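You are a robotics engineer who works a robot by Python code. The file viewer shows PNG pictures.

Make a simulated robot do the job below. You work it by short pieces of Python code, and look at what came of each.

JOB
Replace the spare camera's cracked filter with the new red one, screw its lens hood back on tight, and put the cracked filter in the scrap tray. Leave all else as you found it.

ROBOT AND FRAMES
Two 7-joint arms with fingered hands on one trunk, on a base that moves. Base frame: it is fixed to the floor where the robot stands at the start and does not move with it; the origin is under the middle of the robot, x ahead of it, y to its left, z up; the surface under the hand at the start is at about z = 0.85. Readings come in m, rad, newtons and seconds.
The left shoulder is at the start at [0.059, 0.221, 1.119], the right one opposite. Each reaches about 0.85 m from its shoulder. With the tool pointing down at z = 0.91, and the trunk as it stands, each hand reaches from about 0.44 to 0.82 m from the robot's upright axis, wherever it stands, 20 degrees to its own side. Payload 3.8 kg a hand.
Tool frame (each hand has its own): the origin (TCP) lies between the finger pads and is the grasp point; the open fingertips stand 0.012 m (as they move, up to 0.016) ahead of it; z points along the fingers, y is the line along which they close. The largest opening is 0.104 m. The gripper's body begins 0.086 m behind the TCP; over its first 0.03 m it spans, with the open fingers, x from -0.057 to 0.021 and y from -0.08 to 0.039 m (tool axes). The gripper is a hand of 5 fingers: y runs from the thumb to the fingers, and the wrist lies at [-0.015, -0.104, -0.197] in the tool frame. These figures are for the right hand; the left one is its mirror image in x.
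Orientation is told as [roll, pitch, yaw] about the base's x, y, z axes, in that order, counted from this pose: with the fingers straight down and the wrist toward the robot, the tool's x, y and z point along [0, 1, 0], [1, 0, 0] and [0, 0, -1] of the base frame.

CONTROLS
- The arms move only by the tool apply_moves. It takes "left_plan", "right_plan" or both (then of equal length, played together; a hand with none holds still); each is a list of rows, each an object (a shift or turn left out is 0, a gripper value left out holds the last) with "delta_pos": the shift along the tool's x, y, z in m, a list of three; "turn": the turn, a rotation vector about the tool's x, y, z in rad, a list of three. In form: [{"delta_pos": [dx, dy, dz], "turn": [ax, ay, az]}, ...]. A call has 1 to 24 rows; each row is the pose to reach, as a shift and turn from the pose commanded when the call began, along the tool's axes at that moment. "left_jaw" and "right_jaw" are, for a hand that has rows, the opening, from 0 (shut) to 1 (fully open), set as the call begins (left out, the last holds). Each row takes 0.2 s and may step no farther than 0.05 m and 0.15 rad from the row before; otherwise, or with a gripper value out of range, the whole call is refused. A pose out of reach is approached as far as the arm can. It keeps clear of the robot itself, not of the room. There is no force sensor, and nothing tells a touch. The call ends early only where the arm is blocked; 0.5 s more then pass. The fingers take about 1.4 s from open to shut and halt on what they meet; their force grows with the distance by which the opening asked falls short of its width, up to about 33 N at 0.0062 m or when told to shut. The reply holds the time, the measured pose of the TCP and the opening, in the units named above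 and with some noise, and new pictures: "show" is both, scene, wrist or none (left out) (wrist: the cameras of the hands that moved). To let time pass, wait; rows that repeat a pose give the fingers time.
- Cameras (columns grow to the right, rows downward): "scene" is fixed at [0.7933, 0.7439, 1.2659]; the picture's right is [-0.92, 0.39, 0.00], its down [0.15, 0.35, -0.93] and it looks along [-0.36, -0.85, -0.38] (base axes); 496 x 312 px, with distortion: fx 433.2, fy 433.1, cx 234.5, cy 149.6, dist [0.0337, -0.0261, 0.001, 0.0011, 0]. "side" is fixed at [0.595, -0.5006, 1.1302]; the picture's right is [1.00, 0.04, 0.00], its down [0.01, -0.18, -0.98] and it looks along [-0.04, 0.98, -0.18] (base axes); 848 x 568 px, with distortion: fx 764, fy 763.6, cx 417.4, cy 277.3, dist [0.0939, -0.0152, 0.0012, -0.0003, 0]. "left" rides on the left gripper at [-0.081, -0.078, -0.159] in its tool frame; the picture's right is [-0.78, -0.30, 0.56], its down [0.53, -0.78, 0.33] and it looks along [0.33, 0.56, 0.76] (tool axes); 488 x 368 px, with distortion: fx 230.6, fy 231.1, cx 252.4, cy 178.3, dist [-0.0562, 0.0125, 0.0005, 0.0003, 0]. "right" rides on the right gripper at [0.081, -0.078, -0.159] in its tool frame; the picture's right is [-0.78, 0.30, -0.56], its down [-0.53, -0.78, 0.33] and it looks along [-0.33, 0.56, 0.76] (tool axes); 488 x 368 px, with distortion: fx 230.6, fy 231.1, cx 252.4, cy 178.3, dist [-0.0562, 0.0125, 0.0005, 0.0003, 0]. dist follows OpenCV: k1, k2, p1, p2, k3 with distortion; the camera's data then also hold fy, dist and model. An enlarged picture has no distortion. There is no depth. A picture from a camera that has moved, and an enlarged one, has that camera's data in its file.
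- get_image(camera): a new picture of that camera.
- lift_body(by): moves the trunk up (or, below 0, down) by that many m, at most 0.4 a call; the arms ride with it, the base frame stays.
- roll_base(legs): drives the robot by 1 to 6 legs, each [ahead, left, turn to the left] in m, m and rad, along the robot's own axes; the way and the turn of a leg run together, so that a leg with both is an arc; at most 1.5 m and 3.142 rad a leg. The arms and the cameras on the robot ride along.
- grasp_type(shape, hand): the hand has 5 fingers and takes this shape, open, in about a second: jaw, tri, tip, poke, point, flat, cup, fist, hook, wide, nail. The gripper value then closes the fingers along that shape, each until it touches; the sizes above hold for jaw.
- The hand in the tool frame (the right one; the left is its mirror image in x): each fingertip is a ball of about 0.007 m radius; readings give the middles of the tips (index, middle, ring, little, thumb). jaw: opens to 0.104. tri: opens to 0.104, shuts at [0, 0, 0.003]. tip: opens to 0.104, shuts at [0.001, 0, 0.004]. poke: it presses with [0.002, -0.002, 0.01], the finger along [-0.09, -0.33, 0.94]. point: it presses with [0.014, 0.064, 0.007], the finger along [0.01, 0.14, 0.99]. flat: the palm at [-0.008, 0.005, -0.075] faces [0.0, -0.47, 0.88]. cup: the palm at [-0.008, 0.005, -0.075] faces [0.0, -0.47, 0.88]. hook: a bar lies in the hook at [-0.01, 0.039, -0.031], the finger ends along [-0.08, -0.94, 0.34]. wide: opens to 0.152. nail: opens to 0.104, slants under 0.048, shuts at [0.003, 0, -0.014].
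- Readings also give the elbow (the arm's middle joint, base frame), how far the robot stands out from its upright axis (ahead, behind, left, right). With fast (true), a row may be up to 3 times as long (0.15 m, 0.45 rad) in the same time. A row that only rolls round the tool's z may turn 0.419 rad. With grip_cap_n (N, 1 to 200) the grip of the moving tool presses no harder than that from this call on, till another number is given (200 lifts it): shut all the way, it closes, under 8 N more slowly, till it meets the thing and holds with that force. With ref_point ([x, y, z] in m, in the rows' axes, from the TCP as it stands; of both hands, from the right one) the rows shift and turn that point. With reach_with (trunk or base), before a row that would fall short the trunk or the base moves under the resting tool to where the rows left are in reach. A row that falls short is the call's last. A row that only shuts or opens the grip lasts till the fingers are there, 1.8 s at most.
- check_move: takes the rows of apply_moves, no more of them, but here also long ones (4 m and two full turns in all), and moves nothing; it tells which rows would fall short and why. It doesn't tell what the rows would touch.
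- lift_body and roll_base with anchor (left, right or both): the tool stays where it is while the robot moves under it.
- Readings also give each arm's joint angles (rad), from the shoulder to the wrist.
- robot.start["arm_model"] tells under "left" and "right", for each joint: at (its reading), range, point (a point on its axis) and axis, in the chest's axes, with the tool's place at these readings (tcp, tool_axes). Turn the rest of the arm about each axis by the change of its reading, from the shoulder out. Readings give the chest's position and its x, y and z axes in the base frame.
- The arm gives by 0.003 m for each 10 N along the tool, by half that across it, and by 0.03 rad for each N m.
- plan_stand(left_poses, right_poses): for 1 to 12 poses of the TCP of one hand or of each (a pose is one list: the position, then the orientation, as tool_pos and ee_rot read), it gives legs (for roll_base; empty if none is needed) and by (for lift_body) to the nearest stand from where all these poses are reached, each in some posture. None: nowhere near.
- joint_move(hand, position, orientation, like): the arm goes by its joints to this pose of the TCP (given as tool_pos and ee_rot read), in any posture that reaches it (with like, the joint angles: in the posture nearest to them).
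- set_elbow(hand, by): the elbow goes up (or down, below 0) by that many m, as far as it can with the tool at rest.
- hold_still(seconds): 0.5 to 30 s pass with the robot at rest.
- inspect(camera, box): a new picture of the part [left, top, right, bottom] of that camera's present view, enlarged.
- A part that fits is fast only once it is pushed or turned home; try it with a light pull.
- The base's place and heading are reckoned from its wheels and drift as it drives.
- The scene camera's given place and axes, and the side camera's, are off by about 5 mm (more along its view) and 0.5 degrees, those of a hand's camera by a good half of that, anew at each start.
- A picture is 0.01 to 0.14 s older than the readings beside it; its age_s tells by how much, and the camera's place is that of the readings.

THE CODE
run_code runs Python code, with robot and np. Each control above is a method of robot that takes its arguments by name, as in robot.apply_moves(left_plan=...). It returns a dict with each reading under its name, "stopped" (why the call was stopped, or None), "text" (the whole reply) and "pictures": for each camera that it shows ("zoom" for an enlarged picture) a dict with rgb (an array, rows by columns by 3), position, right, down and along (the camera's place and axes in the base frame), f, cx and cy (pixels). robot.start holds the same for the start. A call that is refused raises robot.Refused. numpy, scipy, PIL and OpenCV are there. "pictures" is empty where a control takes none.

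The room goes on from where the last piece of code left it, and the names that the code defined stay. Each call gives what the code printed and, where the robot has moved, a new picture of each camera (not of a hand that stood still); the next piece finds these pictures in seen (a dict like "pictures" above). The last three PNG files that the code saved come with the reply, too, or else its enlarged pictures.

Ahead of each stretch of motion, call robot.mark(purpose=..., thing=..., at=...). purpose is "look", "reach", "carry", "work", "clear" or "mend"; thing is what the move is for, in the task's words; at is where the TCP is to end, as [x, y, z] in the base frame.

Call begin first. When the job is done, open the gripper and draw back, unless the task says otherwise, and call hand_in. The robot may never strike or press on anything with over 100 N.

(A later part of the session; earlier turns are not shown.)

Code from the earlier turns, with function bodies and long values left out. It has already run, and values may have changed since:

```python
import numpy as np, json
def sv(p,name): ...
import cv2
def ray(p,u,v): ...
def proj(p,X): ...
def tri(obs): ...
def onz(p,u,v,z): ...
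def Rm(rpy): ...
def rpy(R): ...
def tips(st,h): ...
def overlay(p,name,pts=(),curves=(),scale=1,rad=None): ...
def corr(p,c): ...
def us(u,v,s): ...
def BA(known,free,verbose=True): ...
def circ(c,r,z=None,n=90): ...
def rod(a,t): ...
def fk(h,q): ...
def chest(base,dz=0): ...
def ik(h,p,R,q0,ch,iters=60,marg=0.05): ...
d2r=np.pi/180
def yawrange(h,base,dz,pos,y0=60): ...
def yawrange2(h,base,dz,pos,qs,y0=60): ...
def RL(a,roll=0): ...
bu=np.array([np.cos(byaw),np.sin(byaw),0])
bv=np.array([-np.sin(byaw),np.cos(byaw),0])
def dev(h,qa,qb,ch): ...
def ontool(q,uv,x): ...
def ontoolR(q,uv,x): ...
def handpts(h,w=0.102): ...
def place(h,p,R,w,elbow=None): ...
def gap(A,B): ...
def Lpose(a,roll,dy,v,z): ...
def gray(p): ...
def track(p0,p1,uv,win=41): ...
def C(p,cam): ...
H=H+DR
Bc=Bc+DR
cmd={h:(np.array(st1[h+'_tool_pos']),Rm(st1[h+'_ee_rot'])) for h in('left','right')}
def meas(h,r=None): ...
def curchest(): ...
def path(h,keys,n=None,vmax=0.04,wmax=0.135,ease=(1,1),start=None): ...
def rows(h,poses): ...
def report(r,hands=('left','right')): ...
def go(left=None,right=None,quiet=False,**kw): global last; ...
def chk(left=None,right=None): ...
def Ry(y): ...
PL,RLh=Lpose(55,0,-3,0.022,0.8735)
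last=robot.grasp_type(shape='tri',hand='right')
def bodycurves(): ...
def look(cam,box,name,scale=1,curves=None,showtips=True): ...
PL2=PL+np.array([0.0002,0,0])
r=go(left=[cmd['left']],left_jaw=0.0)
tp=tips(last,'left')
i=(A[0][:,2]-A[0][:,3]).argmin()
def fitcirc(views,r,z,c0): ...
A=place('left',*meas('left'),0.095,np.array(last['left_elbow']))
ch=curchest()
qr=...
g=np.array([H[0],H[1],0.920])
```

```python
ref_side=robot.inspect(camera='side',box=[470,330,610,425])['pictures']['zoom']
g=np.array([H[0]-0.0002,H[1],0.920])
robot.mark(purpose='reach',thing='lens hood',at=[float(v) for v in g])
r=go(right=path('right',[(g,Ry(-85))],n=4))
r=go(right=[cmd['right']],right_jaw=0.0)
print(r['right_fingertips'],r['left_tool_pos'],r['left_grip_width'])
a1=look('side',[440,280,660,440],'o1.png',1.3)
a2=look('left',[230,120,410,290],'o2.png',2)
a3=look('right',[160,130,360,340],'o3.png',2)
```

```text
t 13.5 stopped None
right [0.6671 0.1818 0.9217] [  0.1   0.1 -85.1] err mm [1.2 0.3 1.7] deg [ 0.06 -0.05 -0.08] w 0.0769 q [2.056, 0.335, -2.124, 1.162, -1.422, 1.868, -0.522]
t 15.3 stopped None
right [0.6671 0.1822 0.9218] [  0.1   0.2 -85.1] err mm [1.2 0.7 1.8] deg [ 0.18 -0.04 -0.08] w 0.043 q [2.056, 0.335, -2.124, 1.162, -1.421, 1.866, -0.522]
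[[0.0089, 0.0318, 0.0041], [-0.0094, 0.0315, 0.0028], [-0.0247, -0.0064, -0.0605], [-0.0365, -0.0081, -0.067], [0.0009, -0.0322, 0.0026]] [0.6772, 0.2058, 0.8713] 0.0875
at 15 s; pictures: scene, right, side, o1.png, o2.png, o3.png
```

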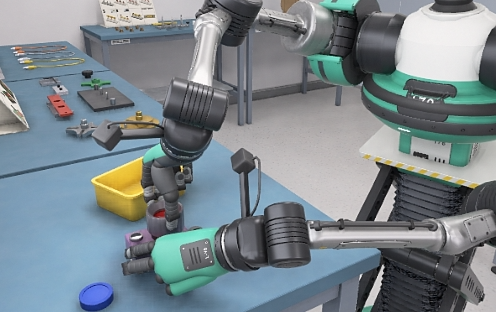

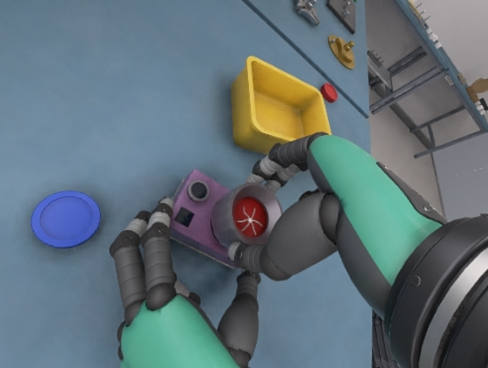

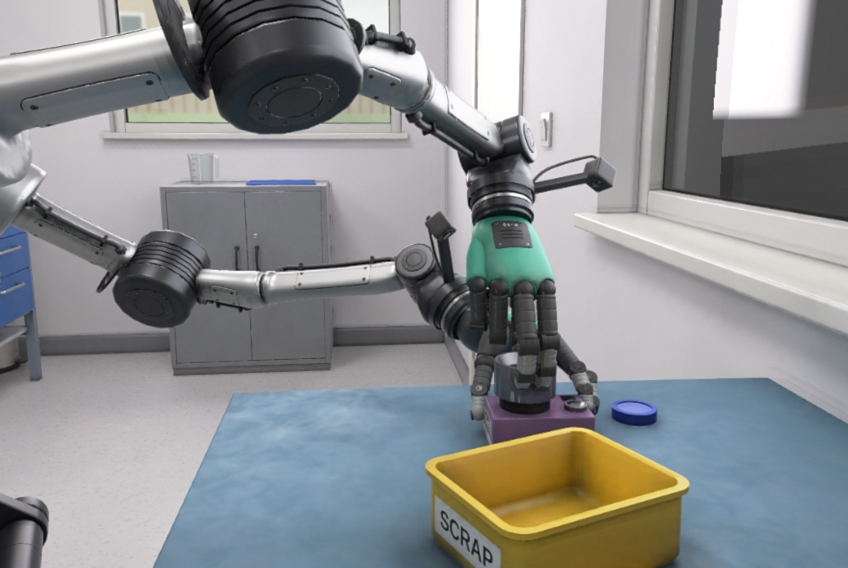

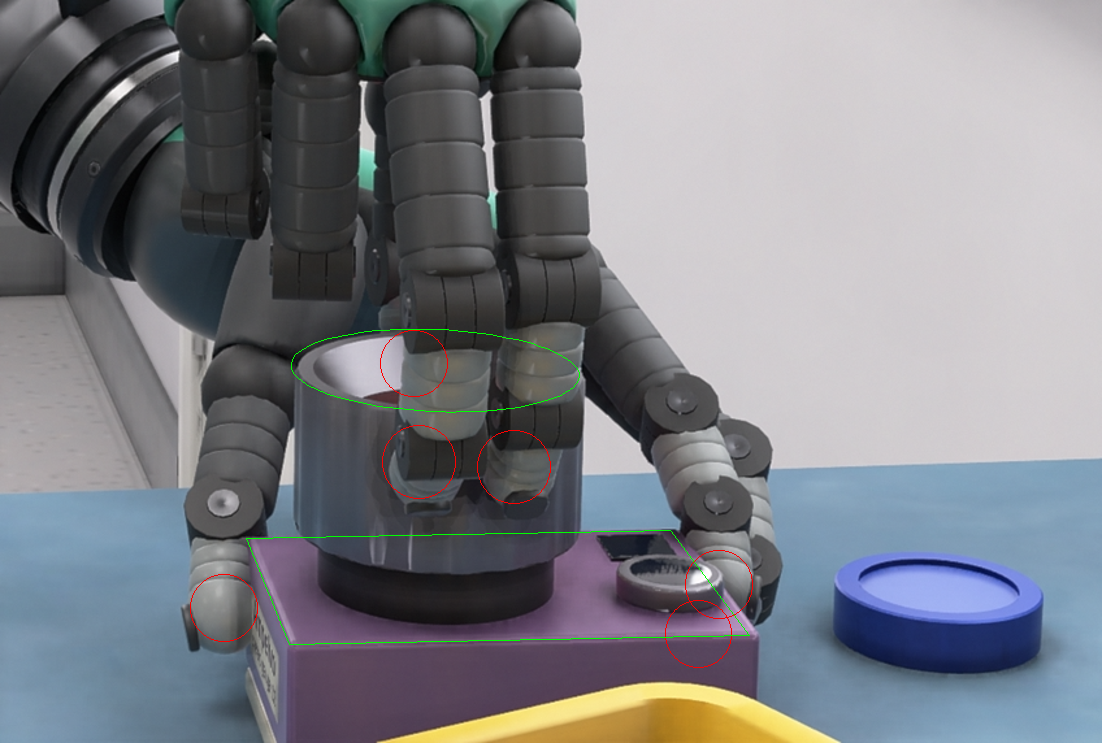

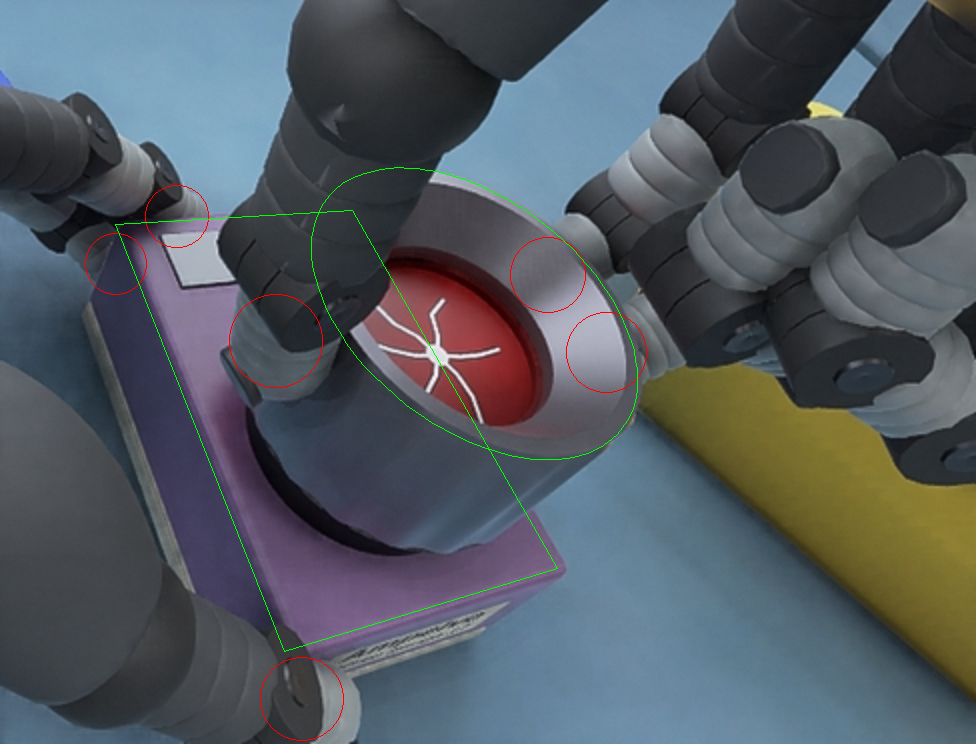

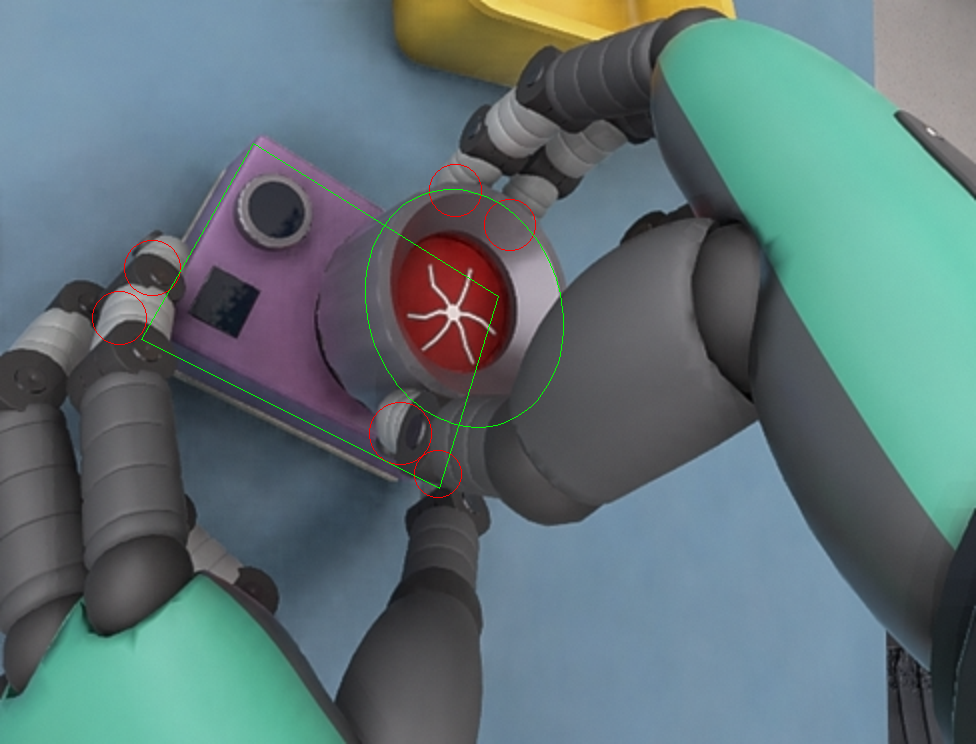

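```python
a1=look('side',[485,340,565,420],'o1.png',1.3,showtips=False,curves=[])
a2=look('scene',[140,175,200,235],'o2.png',2.5,showtips=False,curves=[])
a3=look('right',[215,160,295,270],'o3.png',2.4,showtips=True,curves=[circ(H,0.0285,0.928)])
print(last['text'])
```

```text
t: 15.3
left_tool_pos: [0.6772, 0.2058, 0.8713]
left_ee_rot: [-0.961, -0.005, 0.045]
left_grip_width: 0.0875
left_shape: tri
left_fingertips: [[-0.0093, 0.0501, 0.0038], [0.0091, 0.0487, 0.0035], [0.0258, -0.0035, -0.0662], [0.0372, -0.0061, -0.0712], [0.0002, -0.0515, 0.0022]]
left_joint angles: [1.08, -0.023, -0.82, 0.99, 1.328, -0.805, 0.342]
left_elbow: [0.2371, 0.4272, 0.9572]
right_tool_pos: [0.6671, 0.1822, 0.9218]
right_ee_rot: [0.001, 0.003, -1.485]
right_grip_width: 0.043
right_shape: tri
right_fingertips: [[0.0089, 0.0318, 0.0041], [-0.0094, 0.0315, 0.0028], [-0.0247, -0.0064, -0.0605], [-0.0365, -0.0081, -0.067], [0.0009, -0.0322, 0.0026]]
right_joint angles: [2.056, 0.335, -2.124, 1.162, -1.421, 1.866, -0.522]
right_elbow: [0.4862, 0.0009, 1.1943]
right joints allow a turn about the tool's z of: [0.873, -2.443]
trunk travel left (down, up): [-0.2, 0.256]
robot x, y, heading: [0.0556, 0.1207, 0.461]
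stands out: [0.679, 0.388, 0.328, 0.374]
chest position: [0.0728, 0.1279, 1.1268]
chest axes: [[0.8824, 0.4384, -0.1709], [-0.4449, 0.8956, 0.0001], [0.1531, 0.076, 0.9853]]
at 15 s; pictures: o1.png, o2.png, o3.png
```

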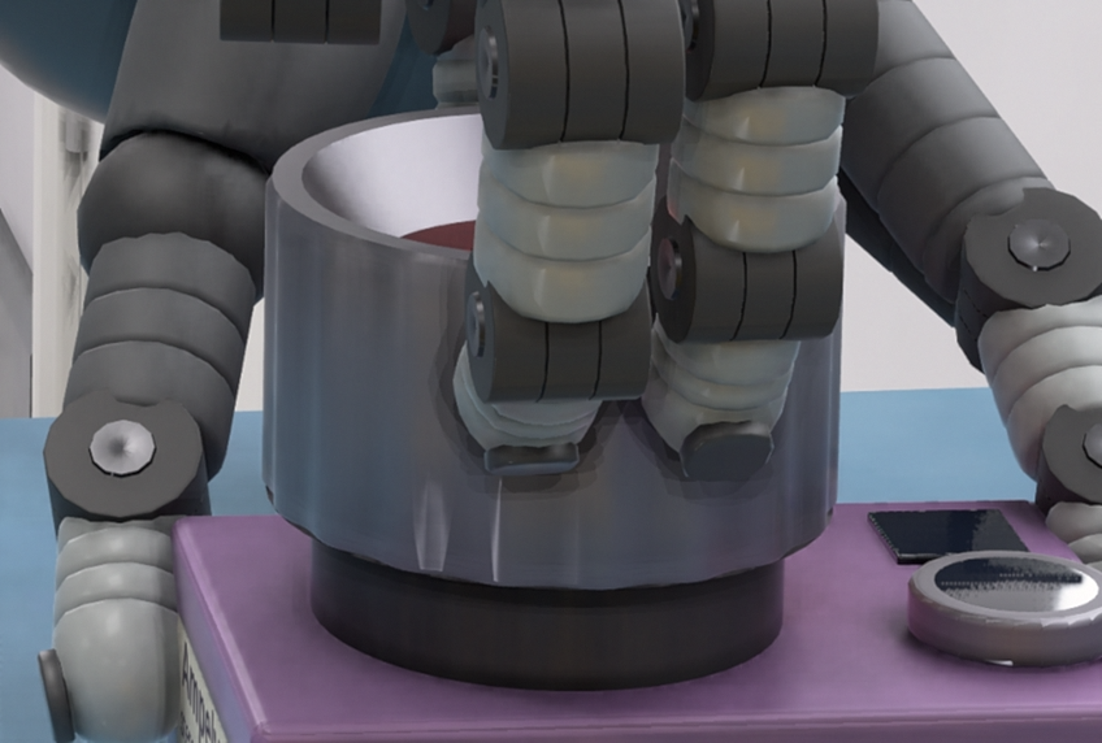

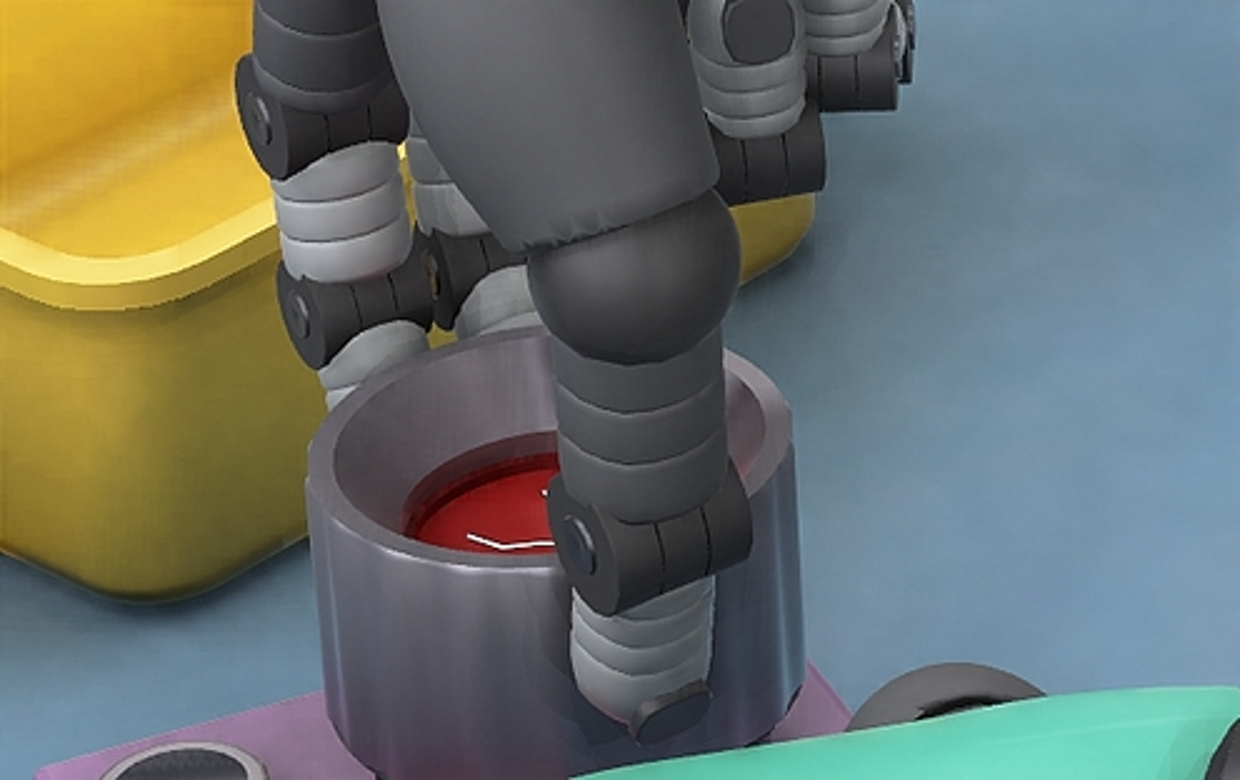

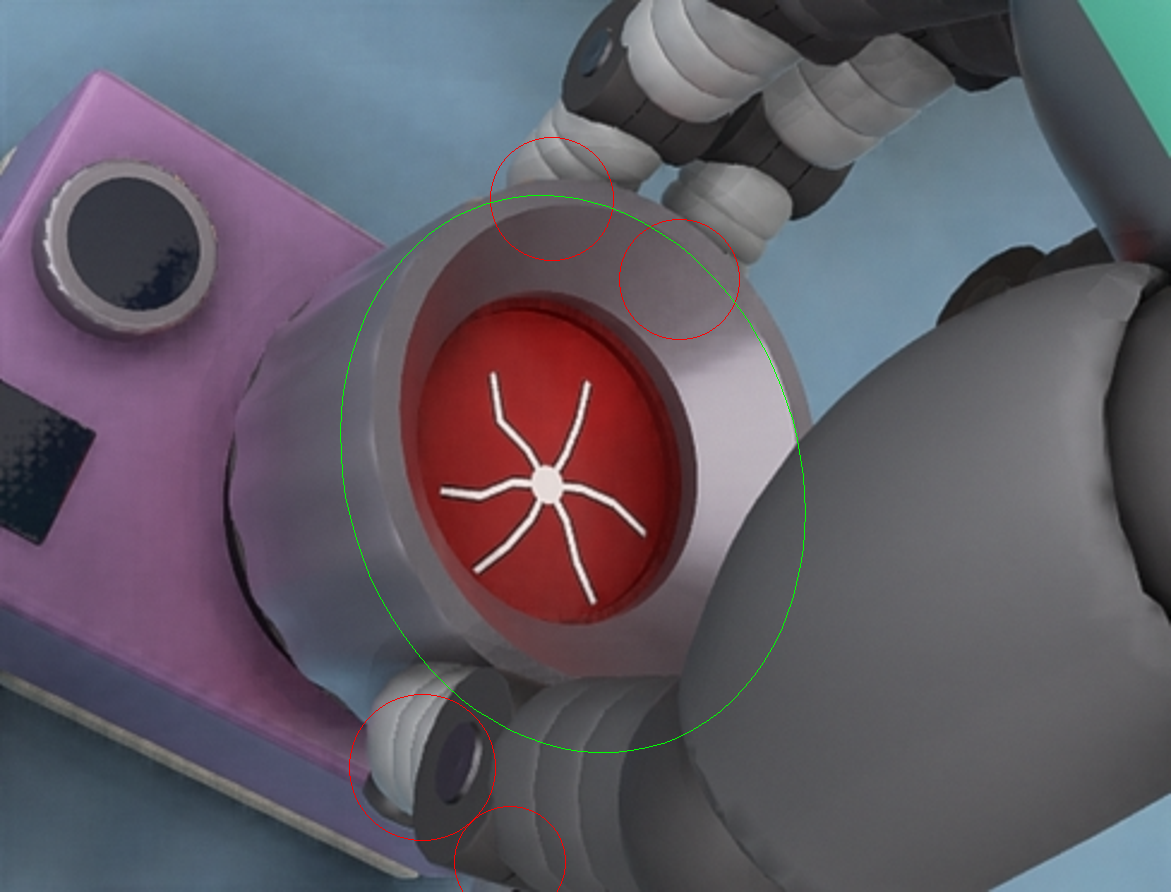

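```python
def turn_rows(y1,dz=0.0,step=0.3,ease=(1,1),dxy=(0,0)):
    p0,Rc=cmd['right']; y0=np.degrees(rpy(Rc)[2])
    n=int(np.ceil(abs(y1-y0)*d2r/step+0.6*ease[0]+0.8*ease[1]))
    i=np.arange(n)+.5; w=np.ones(n)
    if ease[0]: w=np.minimum(w,(i+.3)/1.6)
    if ease[1]: w=np.minimum(w,(n-i+.2)/1.8)
    s=np.cumsum(w)/w.sum()
    return [(p0+np.array([dxy[0],dxy[1],dz])*k,rod([0,0,1],(y1-y0)*d2r*k)@Rc) for k in s]
robot.mark(purpose='work',thing='lens hood (unscrew)',at=[float(v) for v in cmd['right'][0]])
r=go(right=turn_rows(-45,0.0003,step=0.2))
report(r,['left']); print(r['right_fingertips'],r['left_fingertips'])
b1=look('side',[485,340,565,420],'o1.png',1.3,showtips=False,curves=[])
b2=look('left',[230,120,410,290],'o2.png',2)
b3=look('right',[215,160,295,270],'o3.png',2.4,showtips=True,curves=[circ(H,0.0285,0.928)])
```

```text
t 16.7 stopped None
right [0.6672 0.182  0.9219] [  0.    0.3 -44.6] err mm [1.3 0.5 1.6] deg [0.24 0.24 0.42] w 0.0415 q [2.178, 0.525, -2.157, 1.581, -1.714, 1.599, -0.939]
t 16.7 stopped None
left [0.6762 0.204  0.8711] [-55.1  -0.6   2.9] err mm [-0.2 -0.7 -2.4] deg [-0.09 -0.63  0.56] w 0.0876 q [1.075, -0.021, -0.82, 0.995, 1.325, -0.798, 0.344]
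[[0.0081, 0.0305, 0.0044], [-0.0088, 0.0312, 0.0041], [-0.026, -0.0054, -0.0662], [-0.0374, -0.0063, -0.0711], [-0.0005, -0.032, 0.0036]] [[-0.0093, 0.0501, 0.0038], [0.0091, 0.0487, 0.0035], [0.0258, -0.0035, -0.0662], [0.0372, -0.0061, -0.0712], [-0.0005, -0.0516, 0.003]]
at 17 s; pictures: scene, right, side, o1.png, o2.png, o3.png
```

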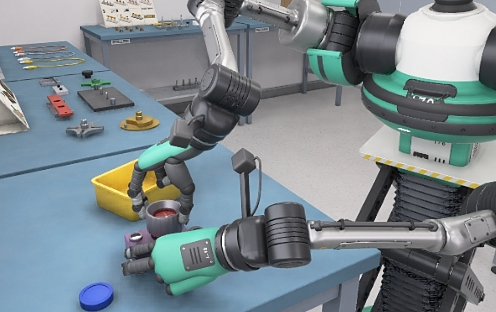

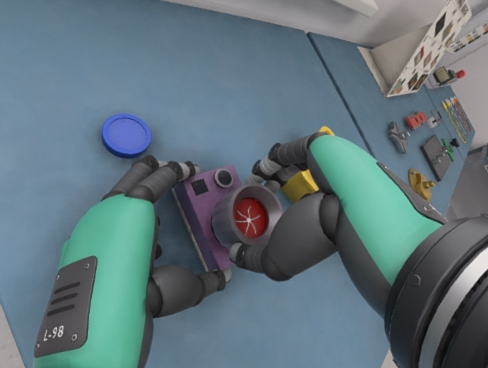

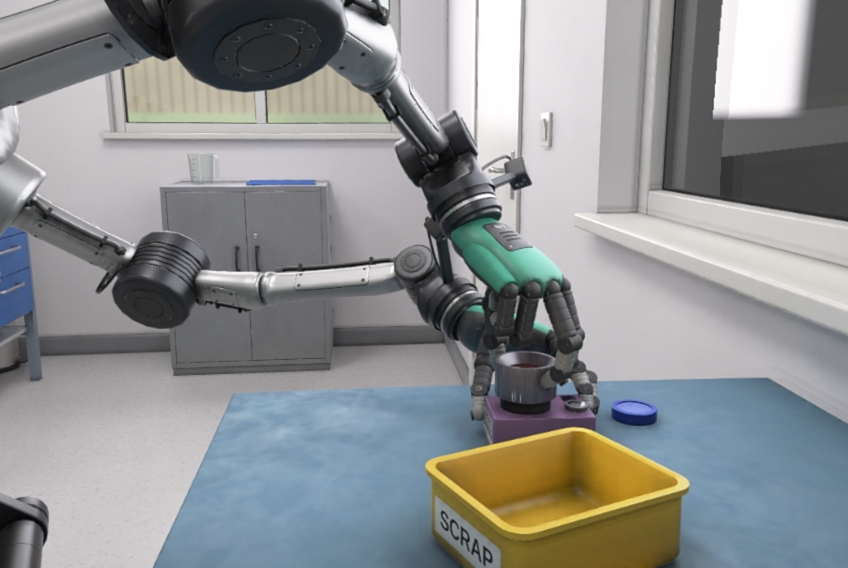

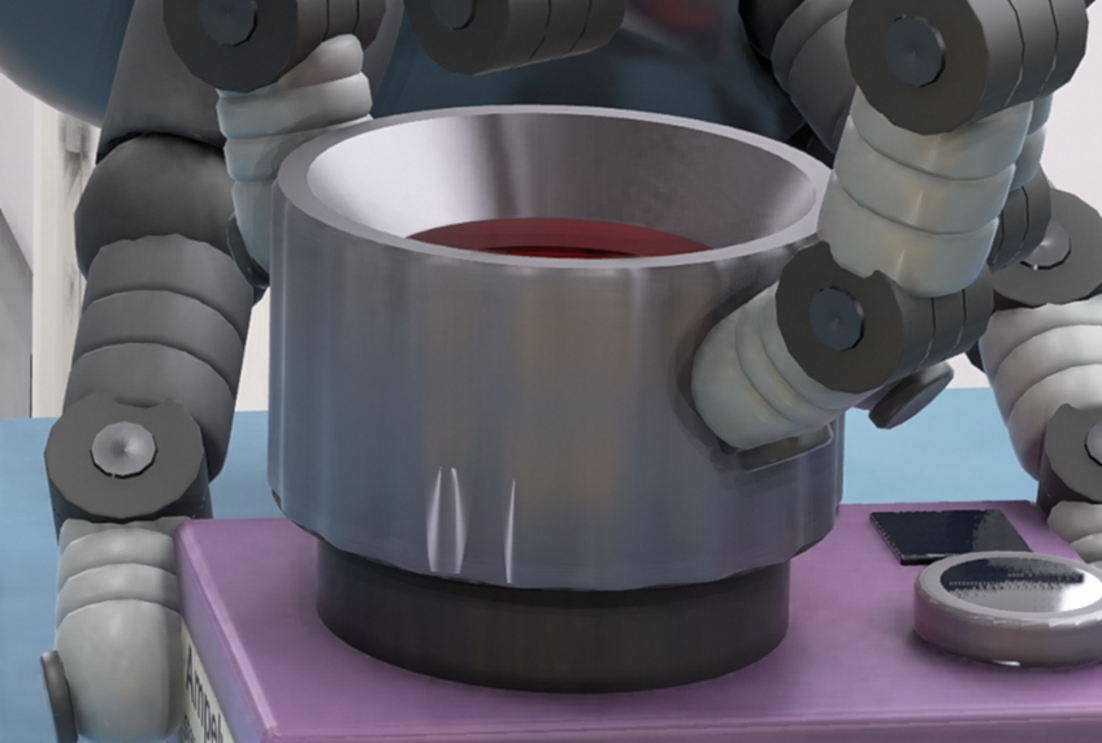

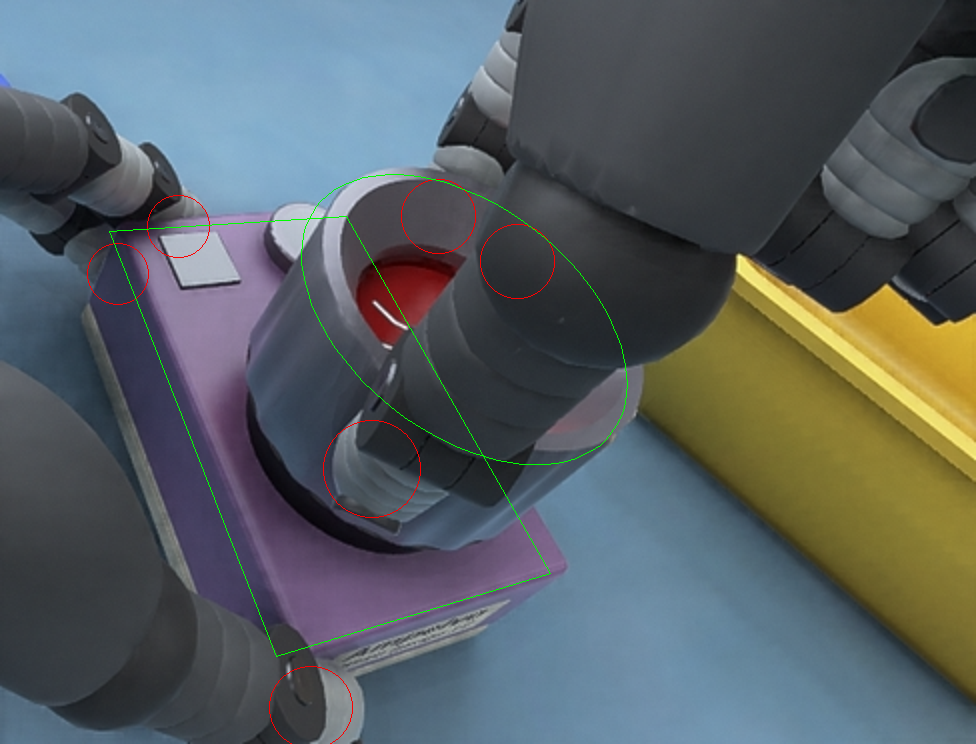

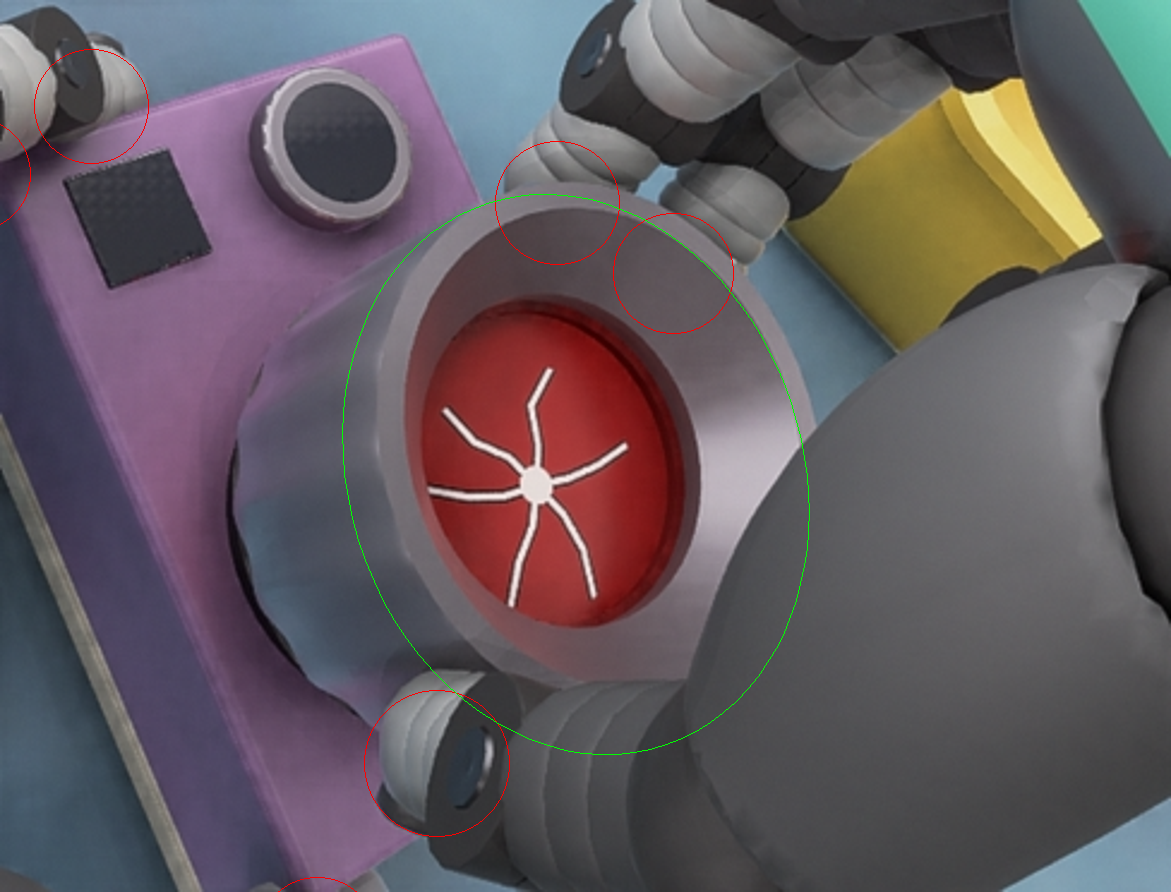

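```python
r=go(right=turn_rows(50,0.001,step=0.3))
b1=look('side',[485,340,565,420],'o1.png',1.3,showtips=False,curves=[])
b2=look('left',[230,120,410,290],'o2.png',2)
b3=look('right',[215,160,295,270],'o3.png',2.4,showtips=True,curves=[circ(H,0.0285,0.929)])
```

```text
t 18.4 stopped None
right [0.6652 0.1801 0.9233] [-0.2  0.1 50.2] err mm [-0.7 -1.4  2. ] deg [-0.2  -0.06  0.25] w 0.0416 q [2.217, 1.026, -2.138, 1.824, -1.635, 0.759, -2.716]
at 18 s; pictures: scene, right, side, o1.png, o2.png, o3.png
```

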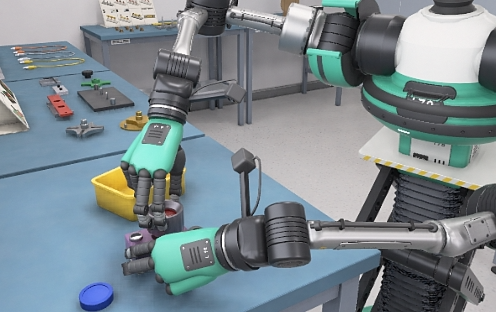

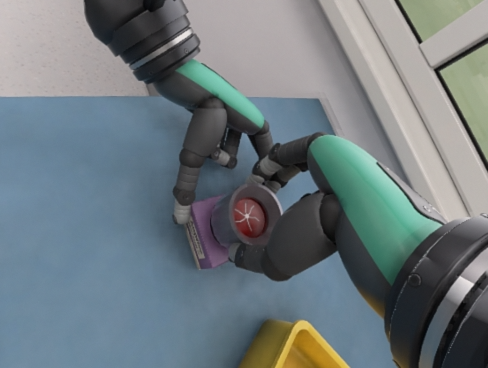

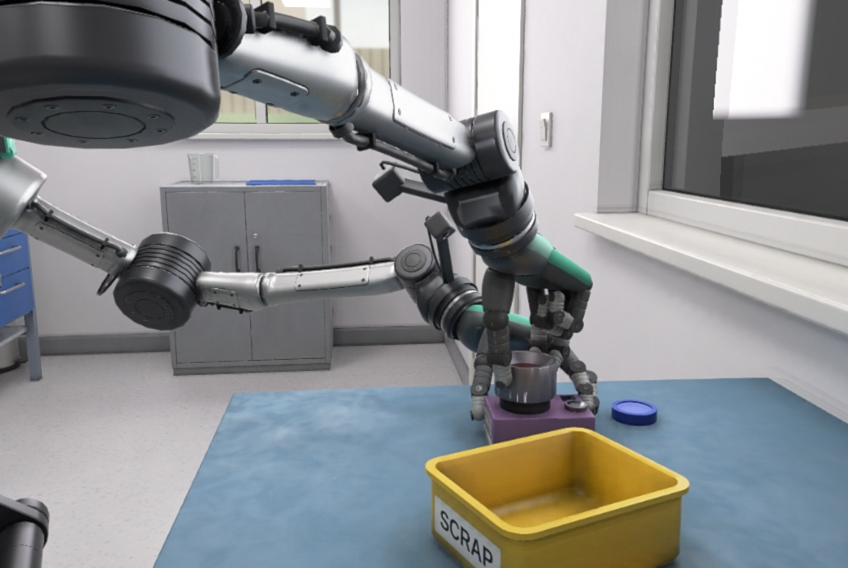

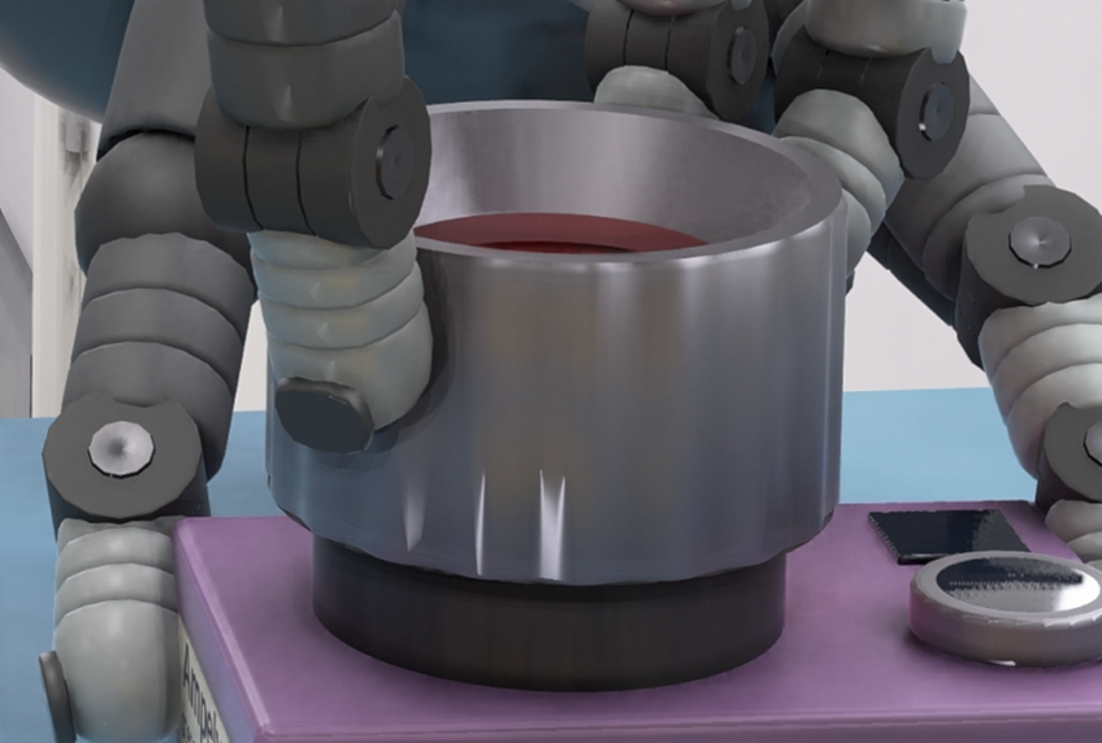

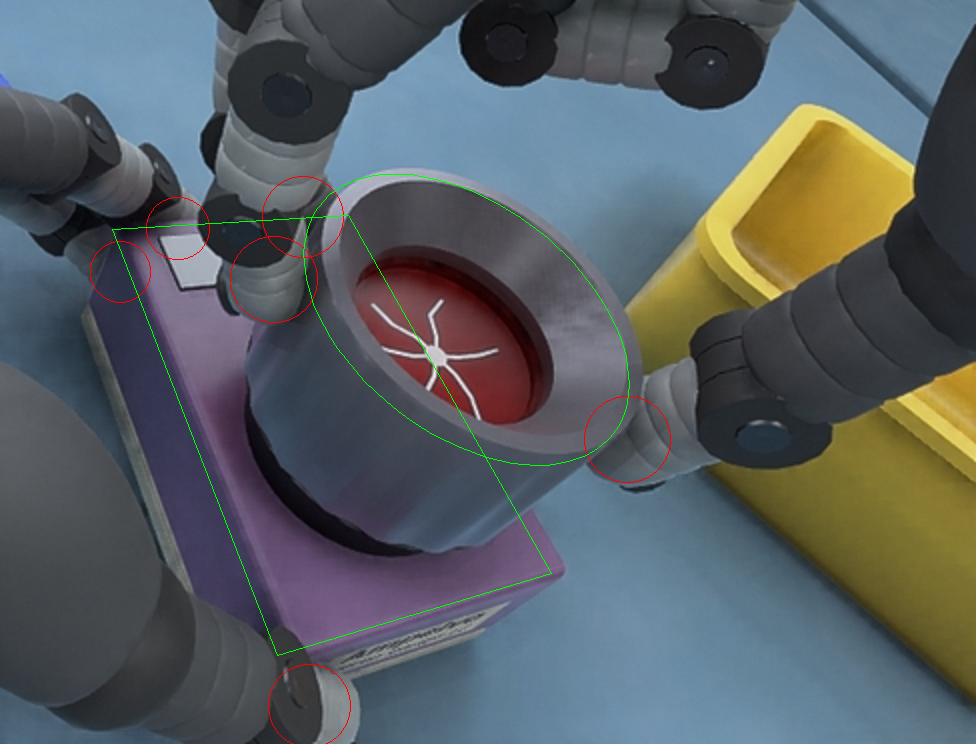

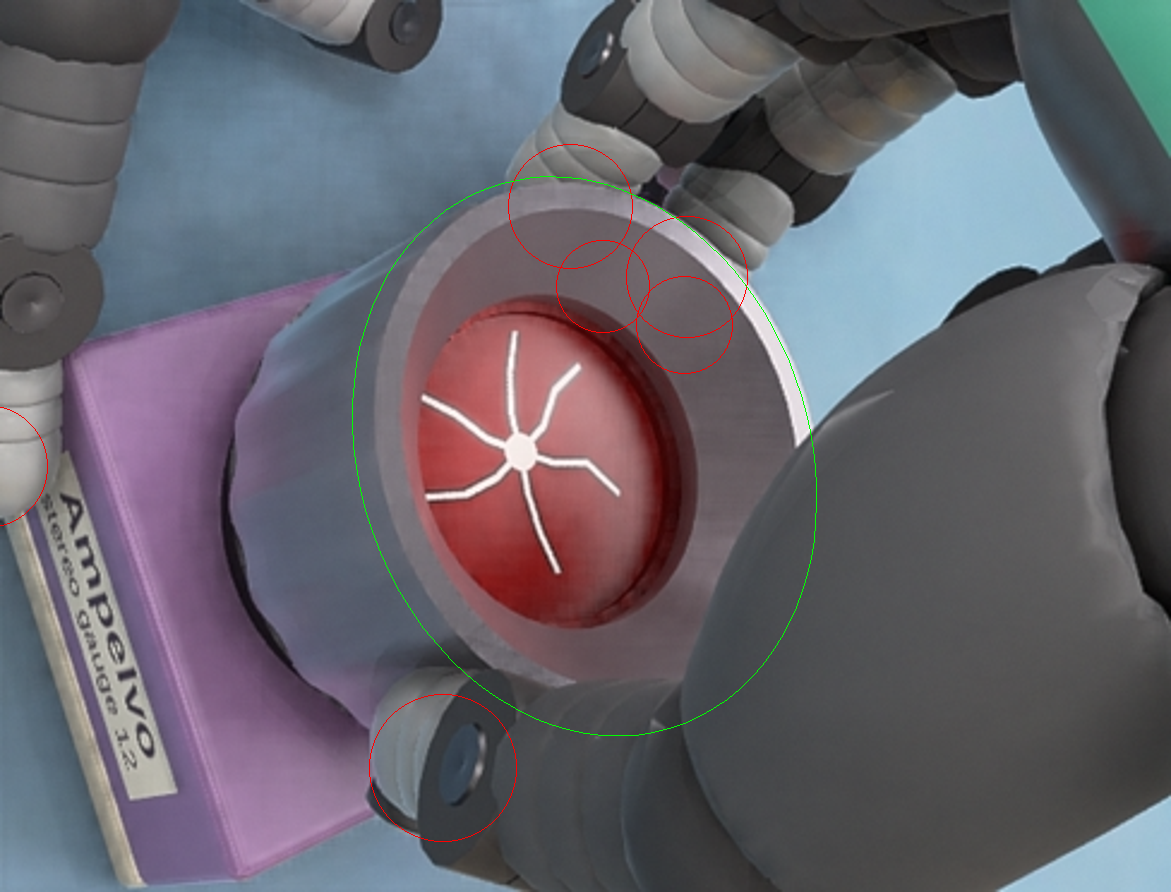

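```python
def gapmm(z=None,name=None):
    z=z or robot.inspect(camera='side',box=[485,340,565,420])['pictures']['zoom']
    g=np.asarray(z['rgb']).astype(float)[:,405:455].mean(1); L=cv2.GaussianBlur(g.sum(1)[:,None],(1,5),1).ravel()
    d=np.gradient(L); b=500+d[500:560].argmax(); t=380+d[380:b-40].argmin()
    def sub(i,s): w=np.clip(s*d[i-3:i+4],0,None); return (w*np.arange(i-3,i+4)).sum()/w.sum()
    if name: overlay(z,name,scale=1.3)
    return round((sub(b,1)-sub(t,-1))/7.73,2),round(sub(b,1),1)
print('start',gapmm(a1),'now',gapmm(b1))
turned=135
def regrip(y,z):
    p0=cmd['right'][0]
    go(right=[cmd['right']]+turn_rows(y,z-p0[2],step=0.38),right_jaw=0.67,quiet=True)
    return go(right=[cmd['right']],right_jaw=0.28,quiet=True)
robot.mark(purpose='work',thing='lens hood (unscrew)',at=[float(v) for v in cmd['right'][0]])
r=regrip(-85,0.9205); report(r,['right']); print(gapmm())
r=go(right=turn_rows(50,0.002,step=0.33)); turned+=135
print(turned,gapmm(name='o1.png'))
```

```text
start (np.float64(10.28), np.float64(531.5)) now (np.float64(10.83), np.float64(532.4))
t 23.4 stopped None
right [0.6665 0.1814 0.922 ] [  0.1   0.5 -84.9] err mm [ 0.6 -0.1  1.5] deg [ 0.46 -0.02  0.14] w 0.0412 q [2.021, 0.372, -2.032, 1.18, -1.494, 1.913, -0.513]
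(np.float64(10.79), np.float64(529.7))
t 25.6 stopped None
right [0.6652 0.1806 0.923 ] [ 0.1  0.2 50.4] err mm [-0.7 -0.9  0.5] deg [-0.14  0.19  0.36] w 0.0408 q [2.185, 1.031, -2.112, 1.819, -1.639, 0.764, -2.726]
270 (np.float64(11.31), np.float64(529.4))
at 26 s; pictures: scene, side, o1.png
```

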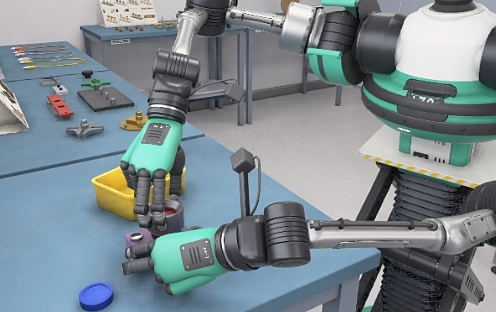

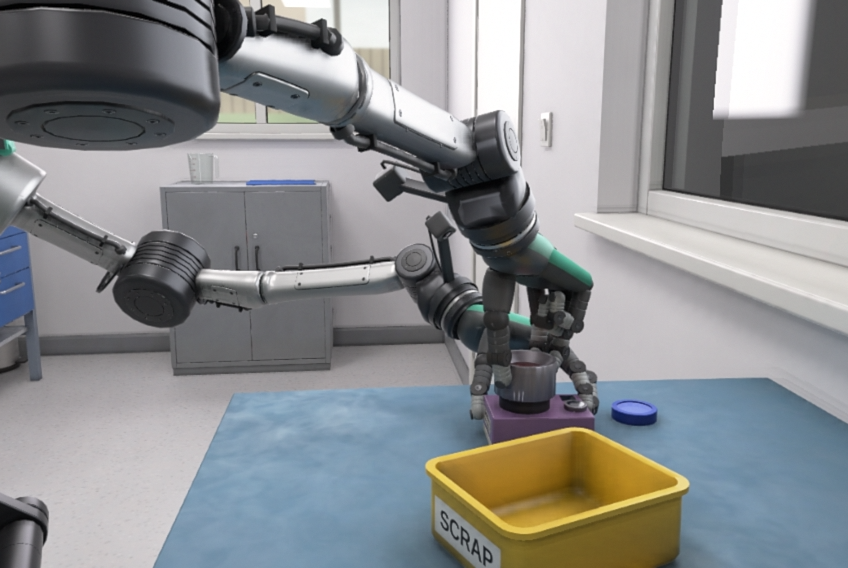

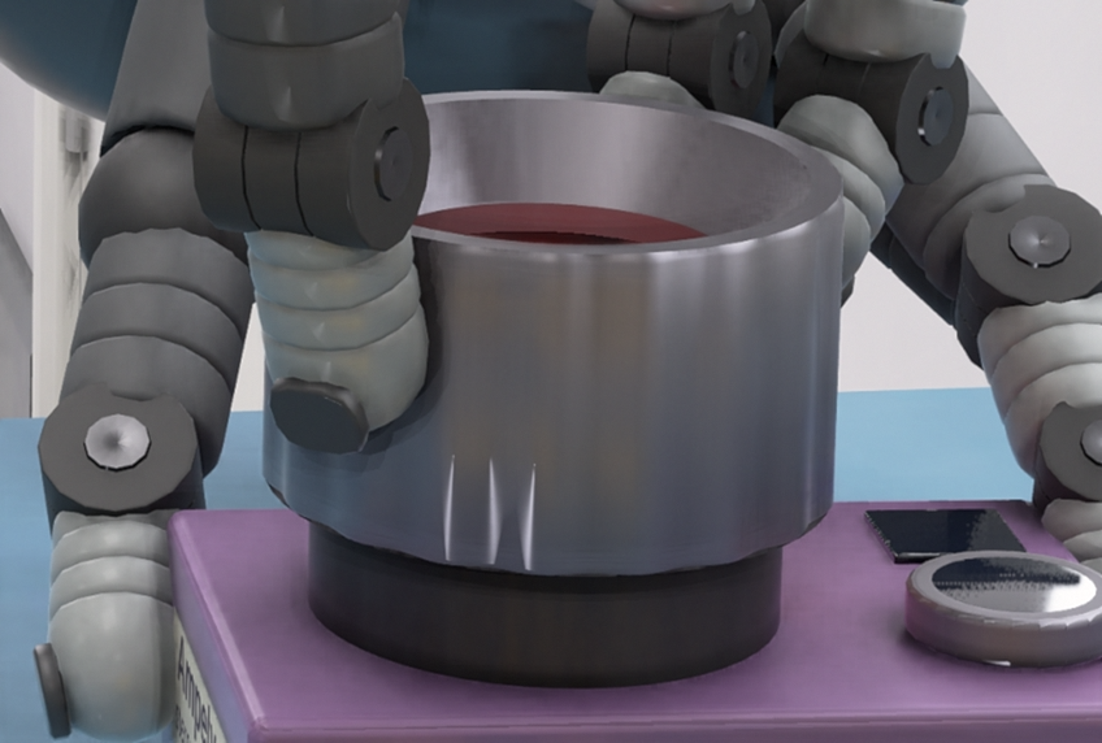

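```python
gprev=11.31
for k in range(2):
    r=regrip(-85,0.9208)
    g0=gapmm()
    r=go(right=turn_rows(50,0.002,step=0.33)); turned+=135
    g1=gapmm(name='o1.png'); print(turned,g0,g1,r['left_grip_width'])
    if r['stopped'] or abs(g1[0]-g0[0]-0.55)>0.35: break
b2=look('left',[230,120,410,290],'o2.png',2)
```

```text
t 32.6 stopped None
right [0.6647 0.1821 0.9242] [-0.1  0.1 50.1] err mm [-1.2  0.6  1.4] deg [-0.08 -0.01  0.13] w 0.0403 q [2.225, 1.028, -2.14, 1.826, -1.628, 0.761, -2.717]
405 (np.float64(11.33), np.float64(532.2)) (np.float64(11.92), np.float64(528.5)) 0.0866
t 39.2 stopped None
right [0.6638 0.1802 0.924 ] [ 0.   0.  50.5] err mm [-2.1 -1.3  1.2] deg [ 0.   -0.    0.53] w 0.0412 q [2.183, 1.031, -2.115, 1.819, -1.641, 0.756, -2.726]
540 (np.float64(11.94), np.float64(532.2)) (np.float64(12.39), np.float64(532.1)) 0.0873
at 39 s; pictures: scene, side, o1.png, o2.png
```

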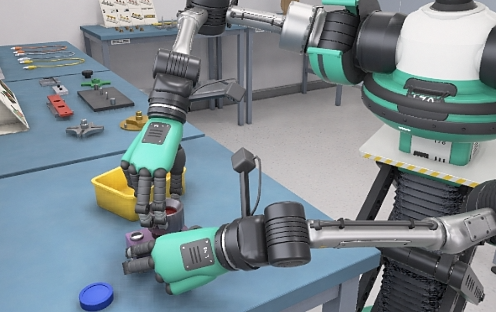

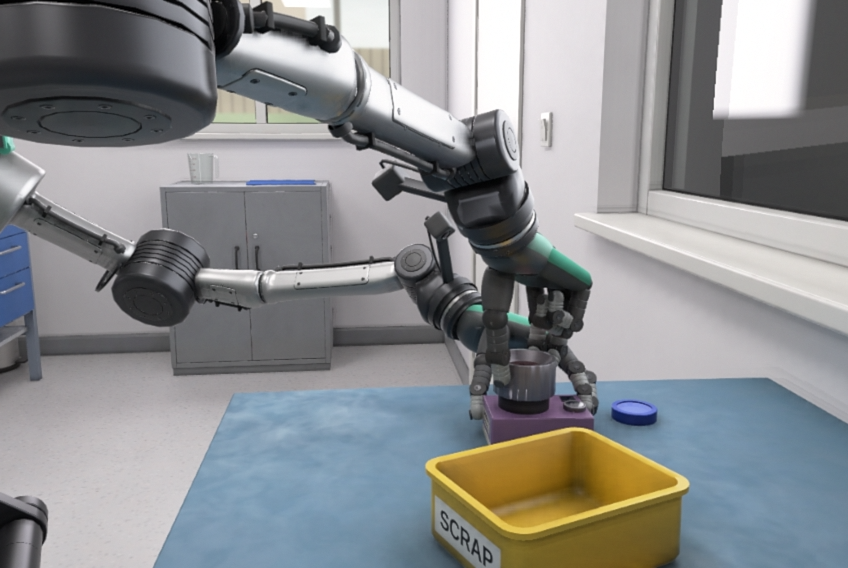

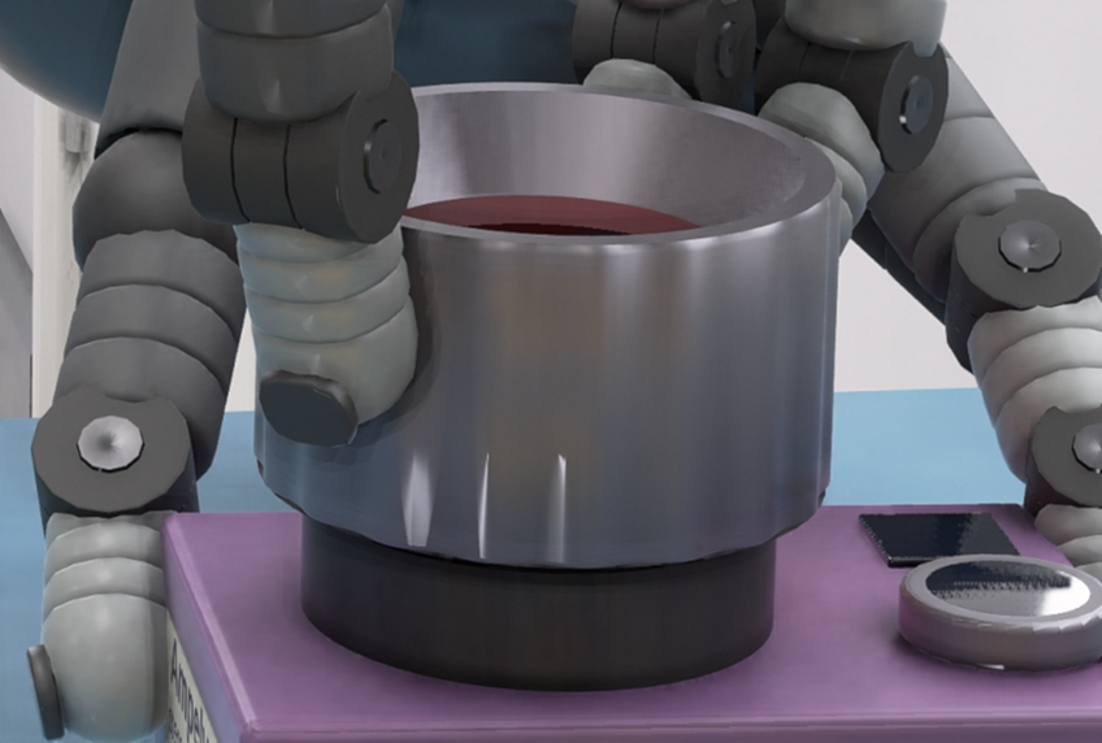

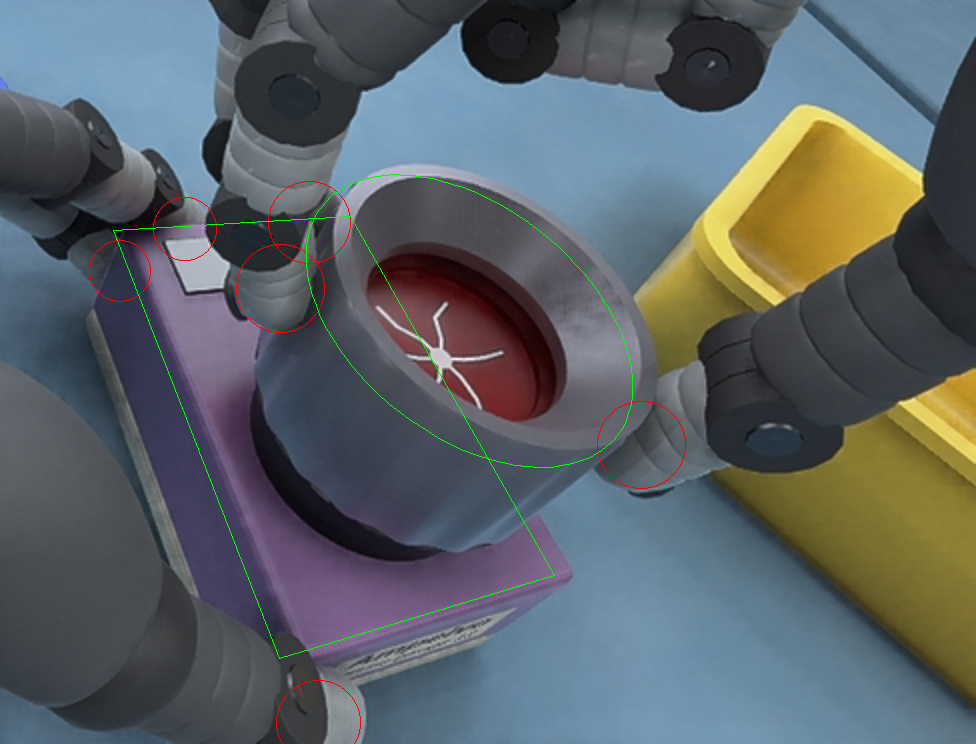

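```python
for k in range(2):
    r=regrip(-85,0.9215)
    g0=gapmm()
    if abs(g0[0]-g1[0])>0.3: print('changed on regrip',g0,g1); break
    r=go(right=turn_rows(50,0.0022,step=0.33)); turned+=135
    g1=gapmm(name='o1.png'); print(turned,g0,g1,r['left_grip_width'])
    if r['stopped'] or abs(g1[0]-g0[0]-0.55)>0.3: break
b2=look('left',[230,120,410,290],'o2.png',2)
```

```text
t 45.7 stopped None
right [0.6646 0.1815 0.9243] [-0.1 -0.2 50.3] err mm [-1.3  0.   0.6] deg [ 0.06 -0.2   0.31] w 0.0401 q [2.229, 1.025, -2.154, 1.826, -1.63, 0.749, -2.717]
675 (np.float64(12.36), np.float64(532.9)) (np.float64(12.97), np.float64(527.2)) 0.0875
t 52.4 stopped None
right [0.6648 0.1815 0.9237] [-0.1 -0.2 50.6] err mm [-1.1  0.   0. ] deg [ 0.14 -0.19  0.65] w 0.0402 q [2.243, 1.021, -2.171, 1.826, -1.616, 0.738, -2.726]
810 (np.float64(12.93), np.float64(533.8)) (np.float64(13.55), np.float64(529.2)) 0.0876
at 52 s; pictures: scene, side, o1.png, o2.png
```

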